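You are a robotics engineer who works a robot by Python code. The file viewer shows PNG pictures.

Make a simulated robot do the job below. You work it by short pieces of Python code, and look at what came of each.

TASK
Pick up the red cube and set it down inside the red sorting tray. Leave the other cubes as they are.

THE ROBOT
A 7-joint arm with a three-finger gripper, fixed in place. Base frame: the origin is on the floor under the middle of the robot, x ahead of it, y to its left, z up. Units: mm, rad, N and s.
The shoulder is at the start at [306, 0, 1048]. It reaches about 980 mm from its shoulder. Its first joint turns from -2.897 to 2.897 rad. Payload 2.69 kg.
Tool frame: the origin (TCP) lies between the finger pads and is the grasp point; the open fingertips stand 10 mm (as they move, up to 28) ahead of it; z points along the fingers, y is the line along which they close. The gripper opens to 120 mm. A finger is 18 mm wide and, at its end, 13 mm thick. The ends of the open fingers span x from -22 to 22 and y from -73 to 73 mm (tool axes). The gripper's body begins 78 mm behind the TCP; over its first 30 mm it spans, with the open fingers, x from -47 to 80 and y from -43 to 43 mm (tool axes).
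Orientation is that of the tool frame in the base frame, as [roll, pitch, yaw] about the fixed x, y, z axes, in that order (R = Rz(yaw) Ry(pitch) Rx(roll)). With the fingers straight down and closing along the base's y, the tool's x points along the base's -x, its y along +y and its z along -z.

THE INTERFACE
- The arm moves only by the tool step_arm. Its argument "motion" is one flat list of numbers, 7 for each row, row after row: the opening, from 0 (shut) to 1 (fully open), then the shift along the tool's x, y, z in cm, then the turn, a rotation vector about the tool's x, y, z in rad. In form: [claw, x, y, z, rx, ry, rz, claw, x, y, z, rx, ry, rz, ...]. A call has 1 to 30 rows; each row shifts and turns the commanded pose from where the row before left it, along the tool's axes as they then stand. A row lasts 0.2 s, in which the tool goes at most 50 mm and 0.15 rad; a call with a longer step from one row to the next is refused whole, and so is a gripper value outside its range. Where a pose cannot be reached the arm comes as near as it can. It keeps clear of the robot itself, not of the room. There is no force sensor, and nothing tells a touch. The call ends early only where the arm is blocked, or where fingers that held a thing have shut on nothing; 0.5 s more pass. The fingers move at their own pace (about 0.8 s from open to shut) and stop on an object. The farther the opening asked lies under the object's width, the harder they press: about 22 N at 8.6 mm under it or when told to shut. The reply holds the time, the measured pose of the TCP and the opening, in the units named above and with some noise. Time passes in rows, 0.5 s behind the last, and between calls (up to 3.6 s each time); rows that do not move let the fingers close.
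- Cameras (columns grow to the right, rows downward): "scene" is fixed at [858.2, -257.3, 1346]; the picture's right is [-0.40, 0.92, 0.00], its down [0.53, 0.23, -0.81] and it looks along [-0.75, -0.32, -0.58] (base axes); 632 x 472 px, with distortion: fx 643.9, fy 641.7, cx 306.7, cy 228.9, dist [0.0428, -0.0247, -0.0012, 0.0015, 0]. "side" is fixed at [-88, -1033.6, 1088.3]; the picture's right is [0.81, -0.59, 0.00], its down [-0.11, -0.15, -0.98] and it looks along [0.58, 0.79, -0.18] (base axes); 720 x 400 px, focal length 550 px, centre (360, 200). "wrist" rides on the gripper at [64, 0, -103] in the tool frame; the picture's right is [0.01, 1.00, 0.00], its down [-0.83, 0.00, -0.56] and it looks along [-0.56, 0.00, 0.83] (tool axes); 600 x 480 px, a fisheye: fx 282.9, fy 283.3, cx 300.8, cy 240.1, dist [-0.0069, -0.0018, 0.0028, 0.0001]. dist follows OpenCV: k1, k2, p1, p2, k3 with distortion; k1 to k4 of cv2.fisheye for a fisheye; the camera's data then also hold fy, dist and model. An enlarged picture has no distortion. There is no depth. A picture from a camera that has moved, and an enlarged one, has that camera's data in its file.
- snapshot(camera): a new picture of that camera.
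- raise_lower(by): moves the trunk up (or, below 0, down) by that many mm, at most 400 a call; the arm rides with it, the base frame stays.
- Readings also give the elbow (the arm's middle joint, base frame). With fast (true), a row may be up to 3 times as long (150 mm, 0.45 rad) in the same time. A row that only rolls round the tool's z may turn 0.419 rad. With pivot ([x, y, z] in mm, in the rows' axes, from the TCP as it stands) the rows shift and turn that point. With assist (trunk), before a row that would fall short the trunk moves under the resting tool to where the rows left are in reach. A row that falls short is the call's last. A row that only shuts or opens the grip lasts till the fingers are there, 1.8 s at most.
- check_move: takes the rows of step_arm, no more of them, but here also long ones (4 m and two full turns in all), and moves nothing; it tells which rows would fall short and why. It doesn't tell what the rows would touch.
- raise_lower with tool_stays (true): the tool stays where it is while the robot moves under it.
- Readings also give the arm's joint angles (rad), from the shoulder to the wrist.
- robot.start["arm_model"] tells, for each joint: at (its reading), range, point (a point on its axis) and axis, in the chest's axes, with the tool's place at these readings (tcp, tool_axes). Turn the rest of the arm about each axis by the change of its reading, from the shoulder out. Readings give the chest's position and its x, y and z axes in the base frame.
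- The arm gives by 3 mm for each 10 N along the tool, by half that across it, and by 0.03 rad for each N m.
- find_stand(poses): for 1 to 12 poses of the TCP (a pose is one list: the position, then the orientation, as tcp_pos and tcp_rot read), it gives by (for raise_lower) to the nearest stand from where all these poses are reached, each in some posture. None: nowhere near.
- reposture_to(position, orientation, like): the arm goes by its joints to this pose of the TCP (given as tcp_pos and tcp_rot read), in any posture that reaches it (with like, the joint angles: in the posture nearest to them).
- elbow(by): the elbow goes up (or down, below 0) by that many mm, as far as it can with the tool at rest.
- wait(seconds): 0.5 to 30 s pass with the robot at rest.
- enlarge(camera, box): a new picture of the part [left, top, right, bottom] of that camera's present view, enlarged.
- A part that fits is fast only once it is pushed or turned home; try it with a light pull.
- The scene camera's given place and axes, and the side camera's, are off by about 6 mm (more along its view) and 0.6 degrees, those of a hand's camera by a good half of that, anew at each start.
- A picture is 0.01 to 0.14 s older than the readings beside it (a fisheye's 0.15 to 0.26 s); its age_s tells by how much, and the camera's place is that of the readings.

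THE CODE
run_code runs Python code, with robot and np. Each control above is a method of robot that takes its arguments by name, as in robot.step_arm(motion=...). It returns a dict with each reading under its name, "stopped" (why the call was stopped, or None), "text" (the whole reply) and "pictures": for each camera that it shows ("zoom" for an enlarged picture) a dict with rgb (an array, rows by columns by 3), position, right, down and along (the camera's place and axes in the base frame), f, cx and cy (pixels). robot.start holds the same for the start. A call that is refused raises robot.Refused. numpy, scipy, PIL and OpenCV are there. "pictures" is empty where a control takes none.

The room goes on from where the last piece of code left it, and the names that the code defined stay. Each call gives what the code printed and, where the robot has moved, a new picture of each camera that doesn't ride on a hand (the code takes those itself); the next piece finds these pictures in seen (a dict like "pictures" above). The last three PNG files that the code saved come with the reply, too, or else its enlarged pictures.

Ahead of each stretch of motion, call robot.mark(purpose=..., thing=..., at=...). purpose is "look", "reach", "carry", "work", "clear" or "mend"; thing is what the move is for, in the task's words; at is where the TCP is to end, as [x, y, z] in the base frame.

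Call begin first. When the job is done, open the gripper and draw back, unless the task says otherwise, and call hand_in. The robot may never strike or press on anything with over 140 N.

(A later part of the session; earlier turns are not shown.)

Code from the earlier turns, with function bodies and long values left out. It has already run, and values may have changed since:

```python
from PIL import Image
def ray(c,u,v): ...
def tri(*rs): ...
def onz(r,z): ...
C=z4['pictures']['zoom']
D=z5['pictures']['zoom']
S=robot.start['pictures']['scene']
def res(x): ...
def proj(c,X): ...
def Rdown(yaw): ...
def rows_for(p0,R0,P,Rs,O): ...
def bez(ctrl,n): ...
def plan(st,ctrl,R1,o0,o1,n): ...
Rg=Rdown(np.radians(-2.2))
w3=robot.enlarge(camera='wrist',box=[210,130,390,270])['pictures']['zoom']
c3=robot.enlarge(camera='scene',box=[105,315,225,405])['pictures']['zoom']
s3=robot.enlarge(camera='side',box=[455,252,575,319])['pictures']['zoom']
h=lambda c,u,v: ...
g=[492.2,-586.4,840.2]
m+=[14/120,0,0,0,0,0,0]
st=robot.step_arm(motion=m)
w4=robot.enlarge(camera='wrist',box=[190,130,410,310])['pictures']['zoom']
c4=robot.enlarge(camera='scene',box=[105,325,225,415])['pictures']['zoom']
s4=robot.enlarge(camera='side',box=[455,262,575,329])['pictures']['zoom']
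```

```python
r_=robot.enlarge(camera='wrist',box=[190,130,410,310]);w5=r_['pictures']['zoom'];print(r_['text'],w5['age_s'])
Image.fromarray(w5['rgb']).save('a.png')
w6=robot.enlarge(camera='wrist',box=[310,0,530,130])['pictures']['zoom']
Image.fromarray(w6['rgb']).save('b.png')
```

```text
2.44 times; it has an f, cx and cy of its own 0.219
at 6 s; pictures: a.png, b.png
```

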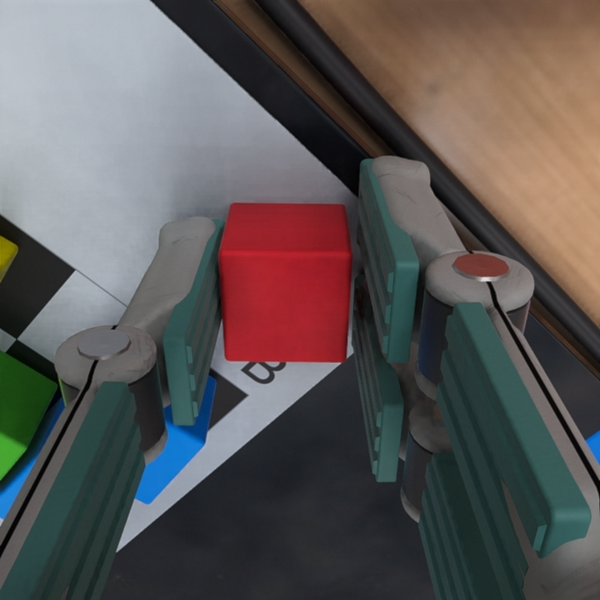

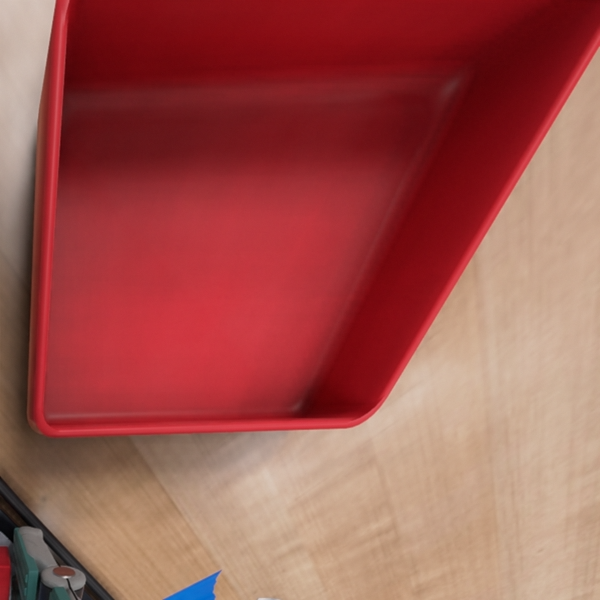

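```python
t=[388.5,-504,834.5]
m,P=plan(st,[[490.5,-585.5,895],[470,-569,900],[388.5,-504,920],[388.5,-504,880],t],Rg,14,14,14)
print(P)
ck=robot.check_move(motion=m)['text'];print(ck)
if 'every row' in ck:
    robot.mark(purpose='carry',thing='red cube',at=t)
    st=robot.step_arm(motion=m);print(st['text'])
    w7=robot.enlarge(camera='wrist',box=[150,70,450,310])['pictures']['zoom']
    c7=robot.enlarge(camera='scene',box=[195,280,355,400])['pictures']['zoom']
    s7=robot.enlarge(camera='side',box=[350,270,480,345])['pictures']['zoom']
    for n,z in zip('abc',(w7,c7,s7)):
        im=Image.fromarray(z['rgb']);im.resize((im.width*2,im.height*2),Image.LANCZOS).save(n+'.png')
```

```text
[[ 490.5 -585.5  843.5]
 [ 490.  -585.1  851.9]
 [ 487.8 -583.3  864.6]
 [ 481.  -577.9  878.5]
 [ 468.7 -568.   889.5]
 [ 453.  -555.5  896. ]
 [ 435.9 -541.9  898.4]
 [ 418.8 -528.2  896.5]
 [ 403.6 -516.   888.7]
 [ 393.5 -508.   874.6]
 [ 389.5 -504.8  858.9]
 [ 388.6 -504.1  846. ]
 [ 388.5 -504.   837.5]
 [ 388.5 -504.   834.5]]
every row is in reach
time_s: 9.3
tcp_pos: [389.9, -505.3, 835.7]
tcp_rot: [3.14, -0.01, 3.104]
opening: 25.1
joint angles: [1.344, 0.677, -0.077, 1.833, 0.07, 0.637, -1.424]
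elbow: [364.5, -270.1, 1328.7]
joints allow a turn about the tool's z of: [5.236, -2.443]
trunk travel left (down, up): [-344.0, 242.0]
chest position: [306.1, -1.1, 1046.1]
chest axes: [[1.0, 0.0, -0.0007], [0.0, 1.0, 0.0008], [0.0007, -0.0008, 1.0]]
at 9 s; pictures: scene, side, a.png, b.png, c.png
```

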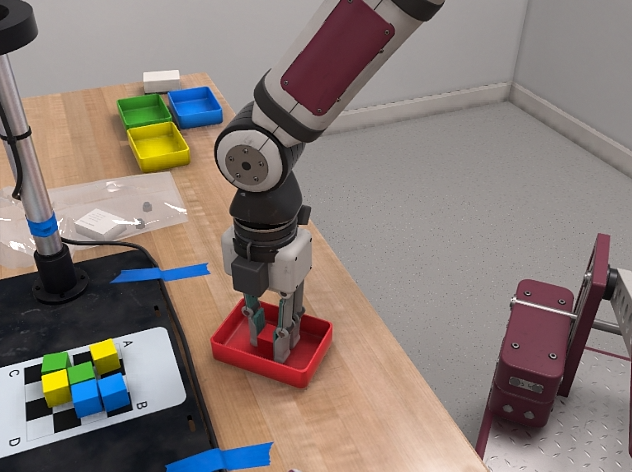

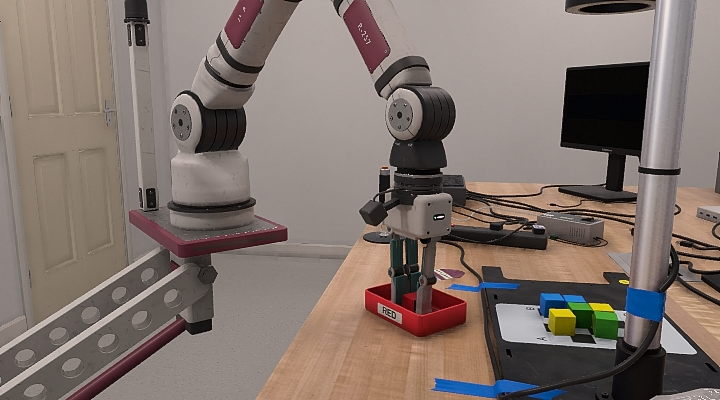

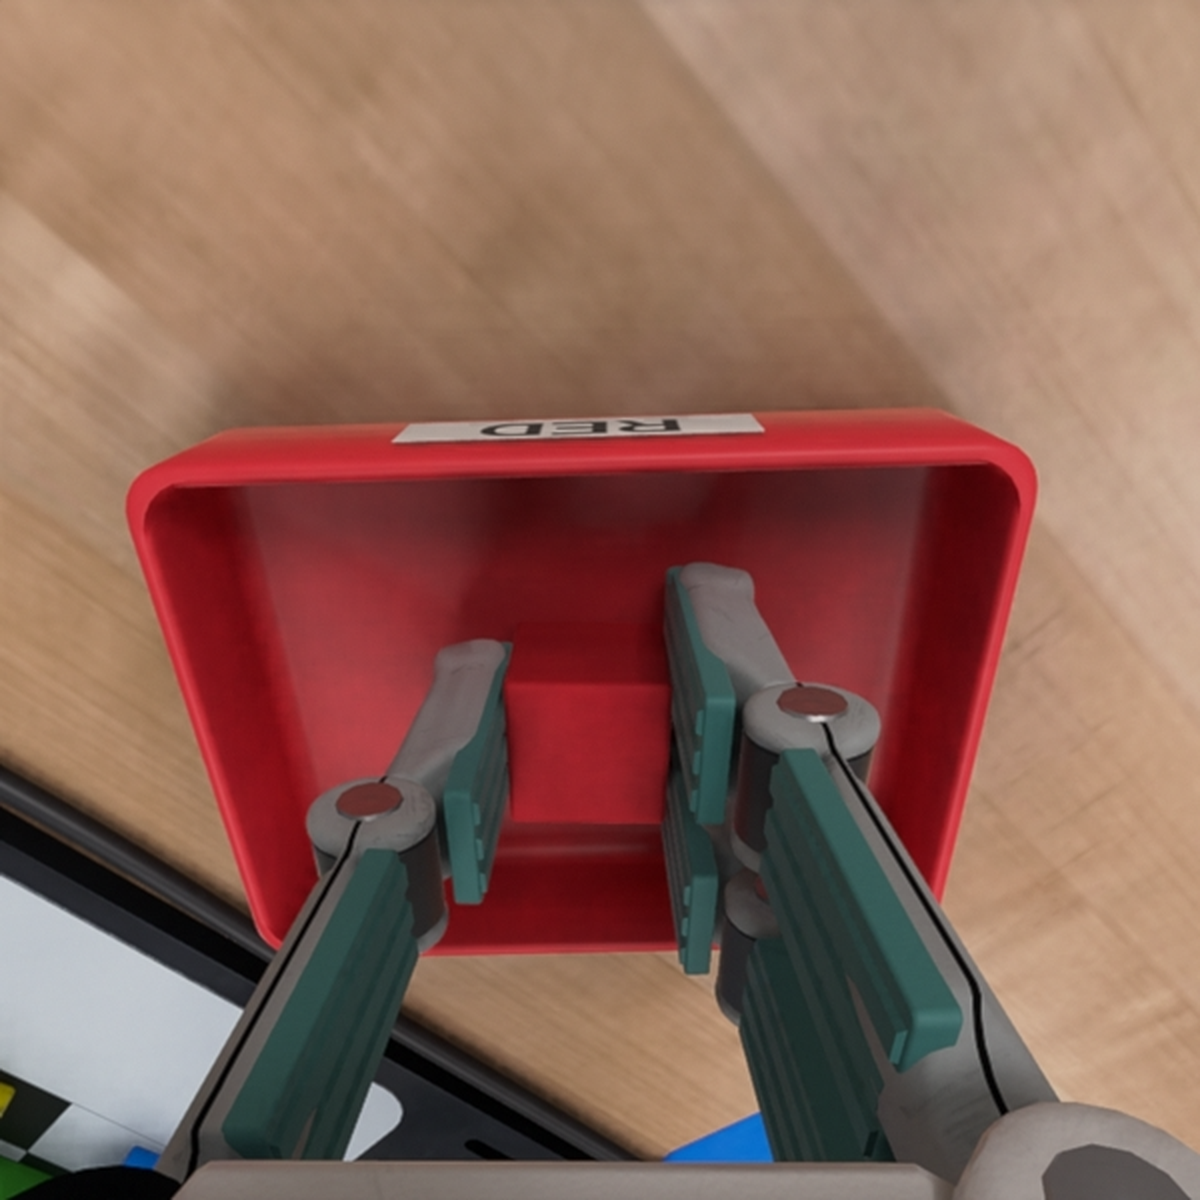

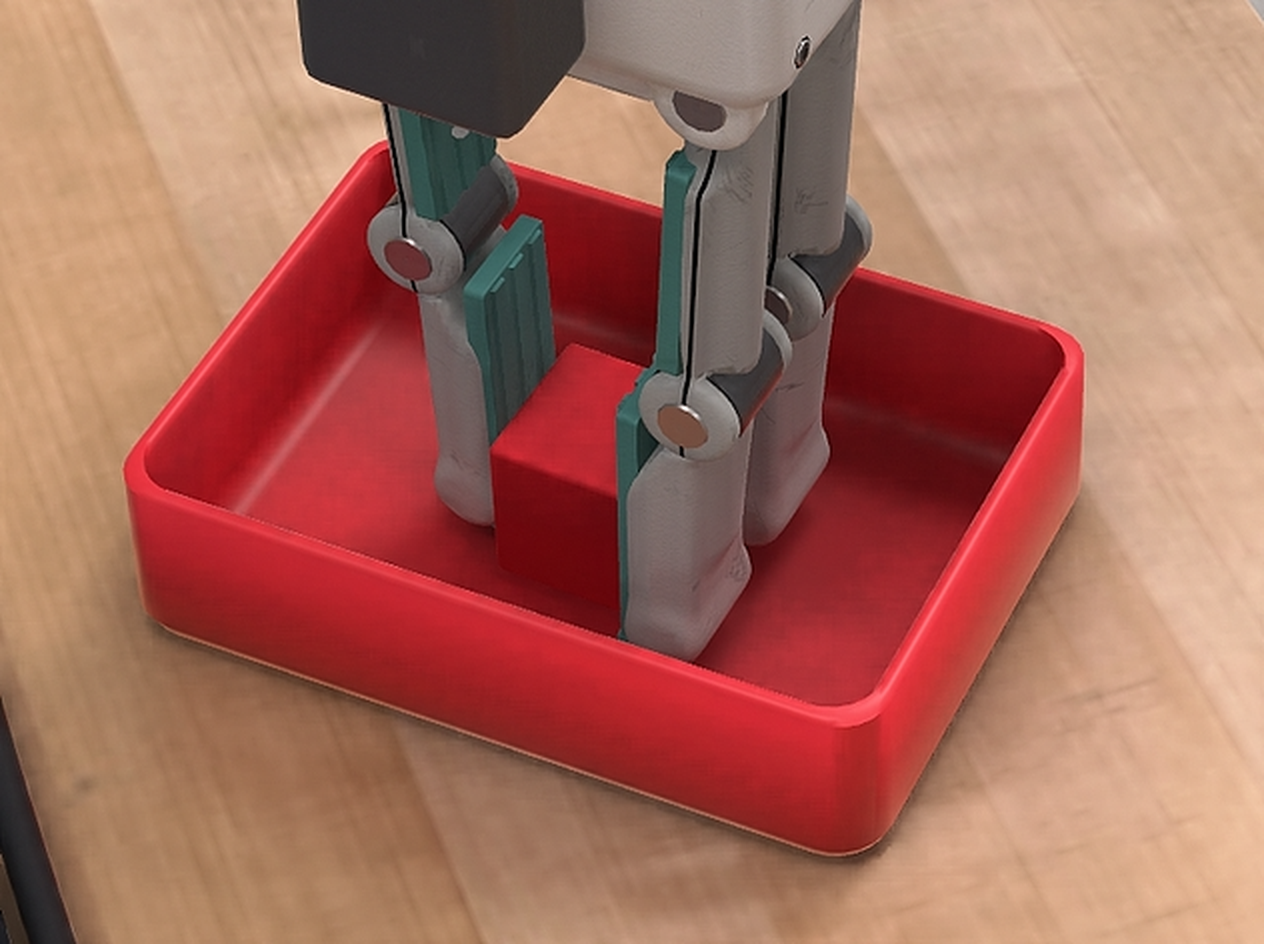

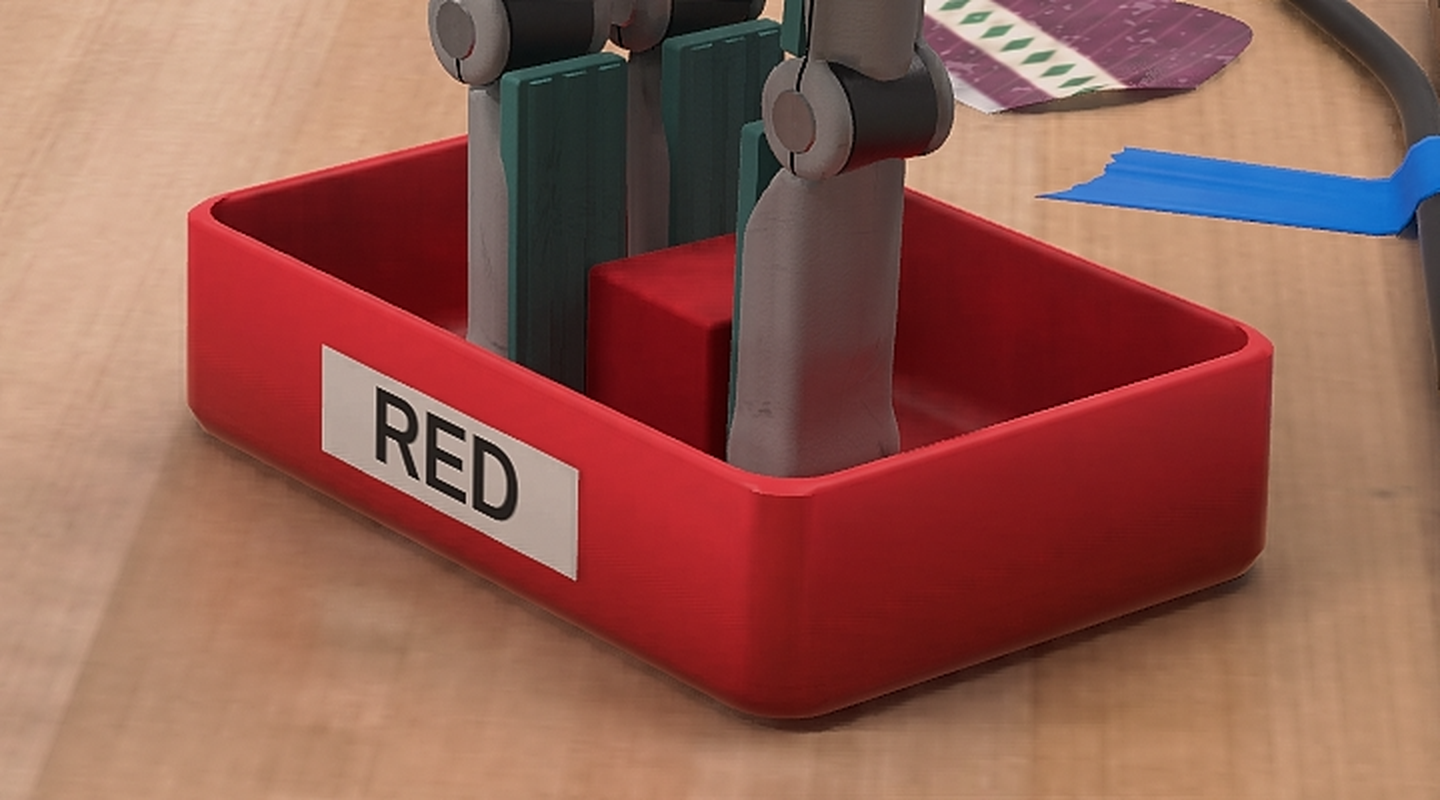

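```python
print('cube top',tri(h(c7,571,344),h(s7,711,324)))
print('rim',tri(h(c7,394,136),h(s7,784,492)))
# tray height from the near vertical edges
for c,top,bot in [(s7,(790,496),(790,718)),(c7,(850,726),(850,857))]:
    T=onz(h(c,*top),825.6);p,d=h(c,*bot)
    s=np.hypot(*(T-p)[:2])/np.hypot(*d[:2]);print(T,p+s*d)
print('tape on table',tri(ray(D,519,99),ray(S,272,442)))
```

```text
cube top (array([ 378.7, -514.8,  825.1]), [0.7, 0.7])
rim (array([ 349. , -560.3,  825.3]), [1.1, 1.1])
[ 348.6 -563.3  825.6] [ 349.  -563.6  798.4]
[ 429.8 -447.   825.6] [ 429.9 -447.1  799.2]
tape on table (array([ 502.3, -449.2,  796.5]), [0.1, 0.1])
at 9 s; pictures: none, as the robot has not moved
```

```python
e=[370,-490,950]
m,P=plan(st,[[389.9,-505.3,900],[387,-503,925],e],Rg,52,52,7)
m=np.array(m).reshape(-1,7);m[3:,0]=[.6,.8,1,1]
m=[52/120,0,0,0,0,0,0]+[float(x) for x in m.ravel()]
print(P)
robot.mark(purpose='clear',thing='red cube',at=e)
st=robot.step_arm(motion=m);print(st['text'])
c8=robot.enlarge(camera='scene',box=[20,250,350,450])['pictures']['zoom']
s8=robot.enlarge(camera='side',box=[350,270,480,345])['pictures']['zoom']
w8=robot.snapshot(camera='wrist')['pictures']['wrist']
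for n,z in zip('abc',(c8,s8,w8)): Image.fromarray(z['rgb']).save(n+'.png')
```

```text
[[ 389.9 -505.3  842.3]
 [ 389.7 -505.2  859.5]
 [ 388.9 -504.5  882.8]
 [ 386.2 -502.5  908.1]
 [ 380.4 -498.   930.3]
 [ 373.3 -492.5  944.8]
 [ 370.  -490.   950. ]]
time_s: 11.7
tcp_pos: [368.4, -488.5, 950.7]
tcp_rot: [-3.135, 0.002, 3.101]
opening: 119.9
joint angles: [1.372, 0.442, -0.093, 1.843, 0.056, 0.85, -1.454]
elbow: [341.8, -198.9, 1385.2]
joints allow a turn about the tool's z of: [5.236, -2.443]
trunk travel left (down, up): [-344.0, 242.0]
chest position: [306.2, -1.0, 1046.1]
chest axes: [[1.0, 0.0, -0.0007], [0.0, 1.0, 0.0007], [0.0007, -0.0007, 1.0]]
at 12 s; pictures: scene, side, a.png, b.png, c.png
```

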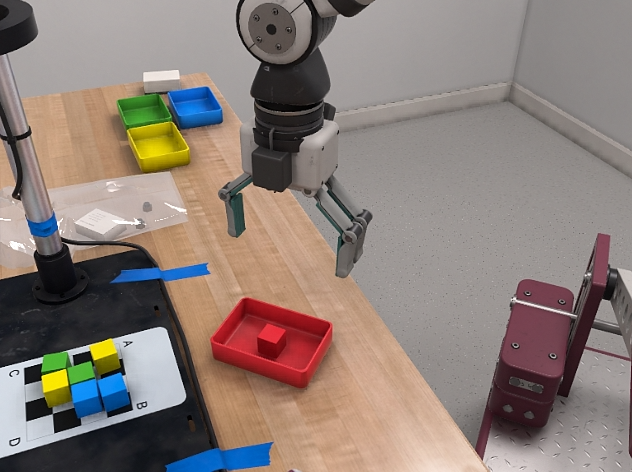

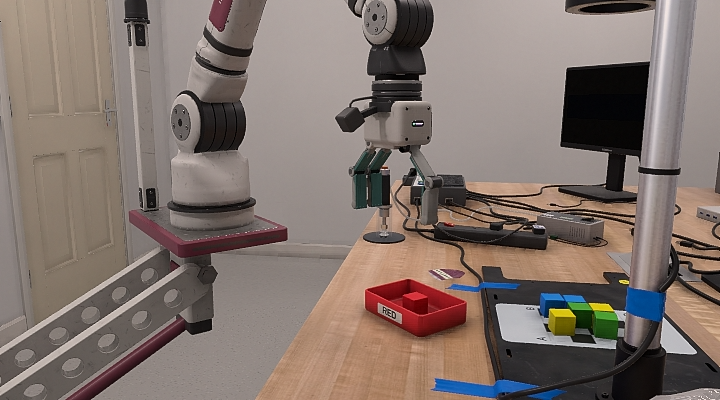

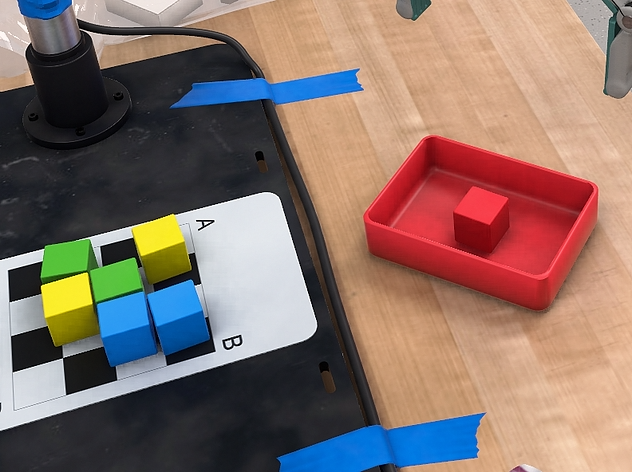

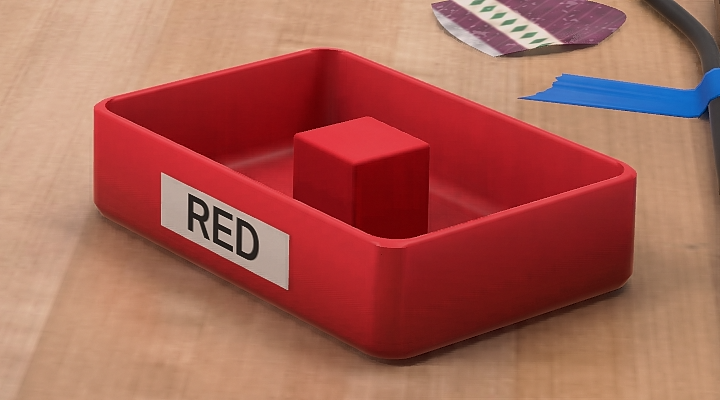

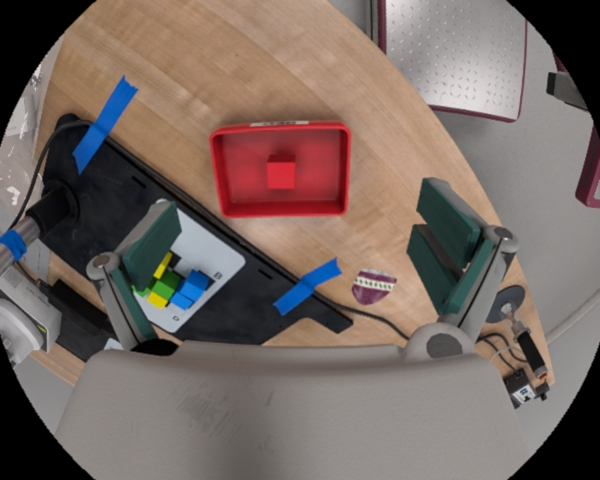

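Request:
hand_in()

```text
Handed in.
```

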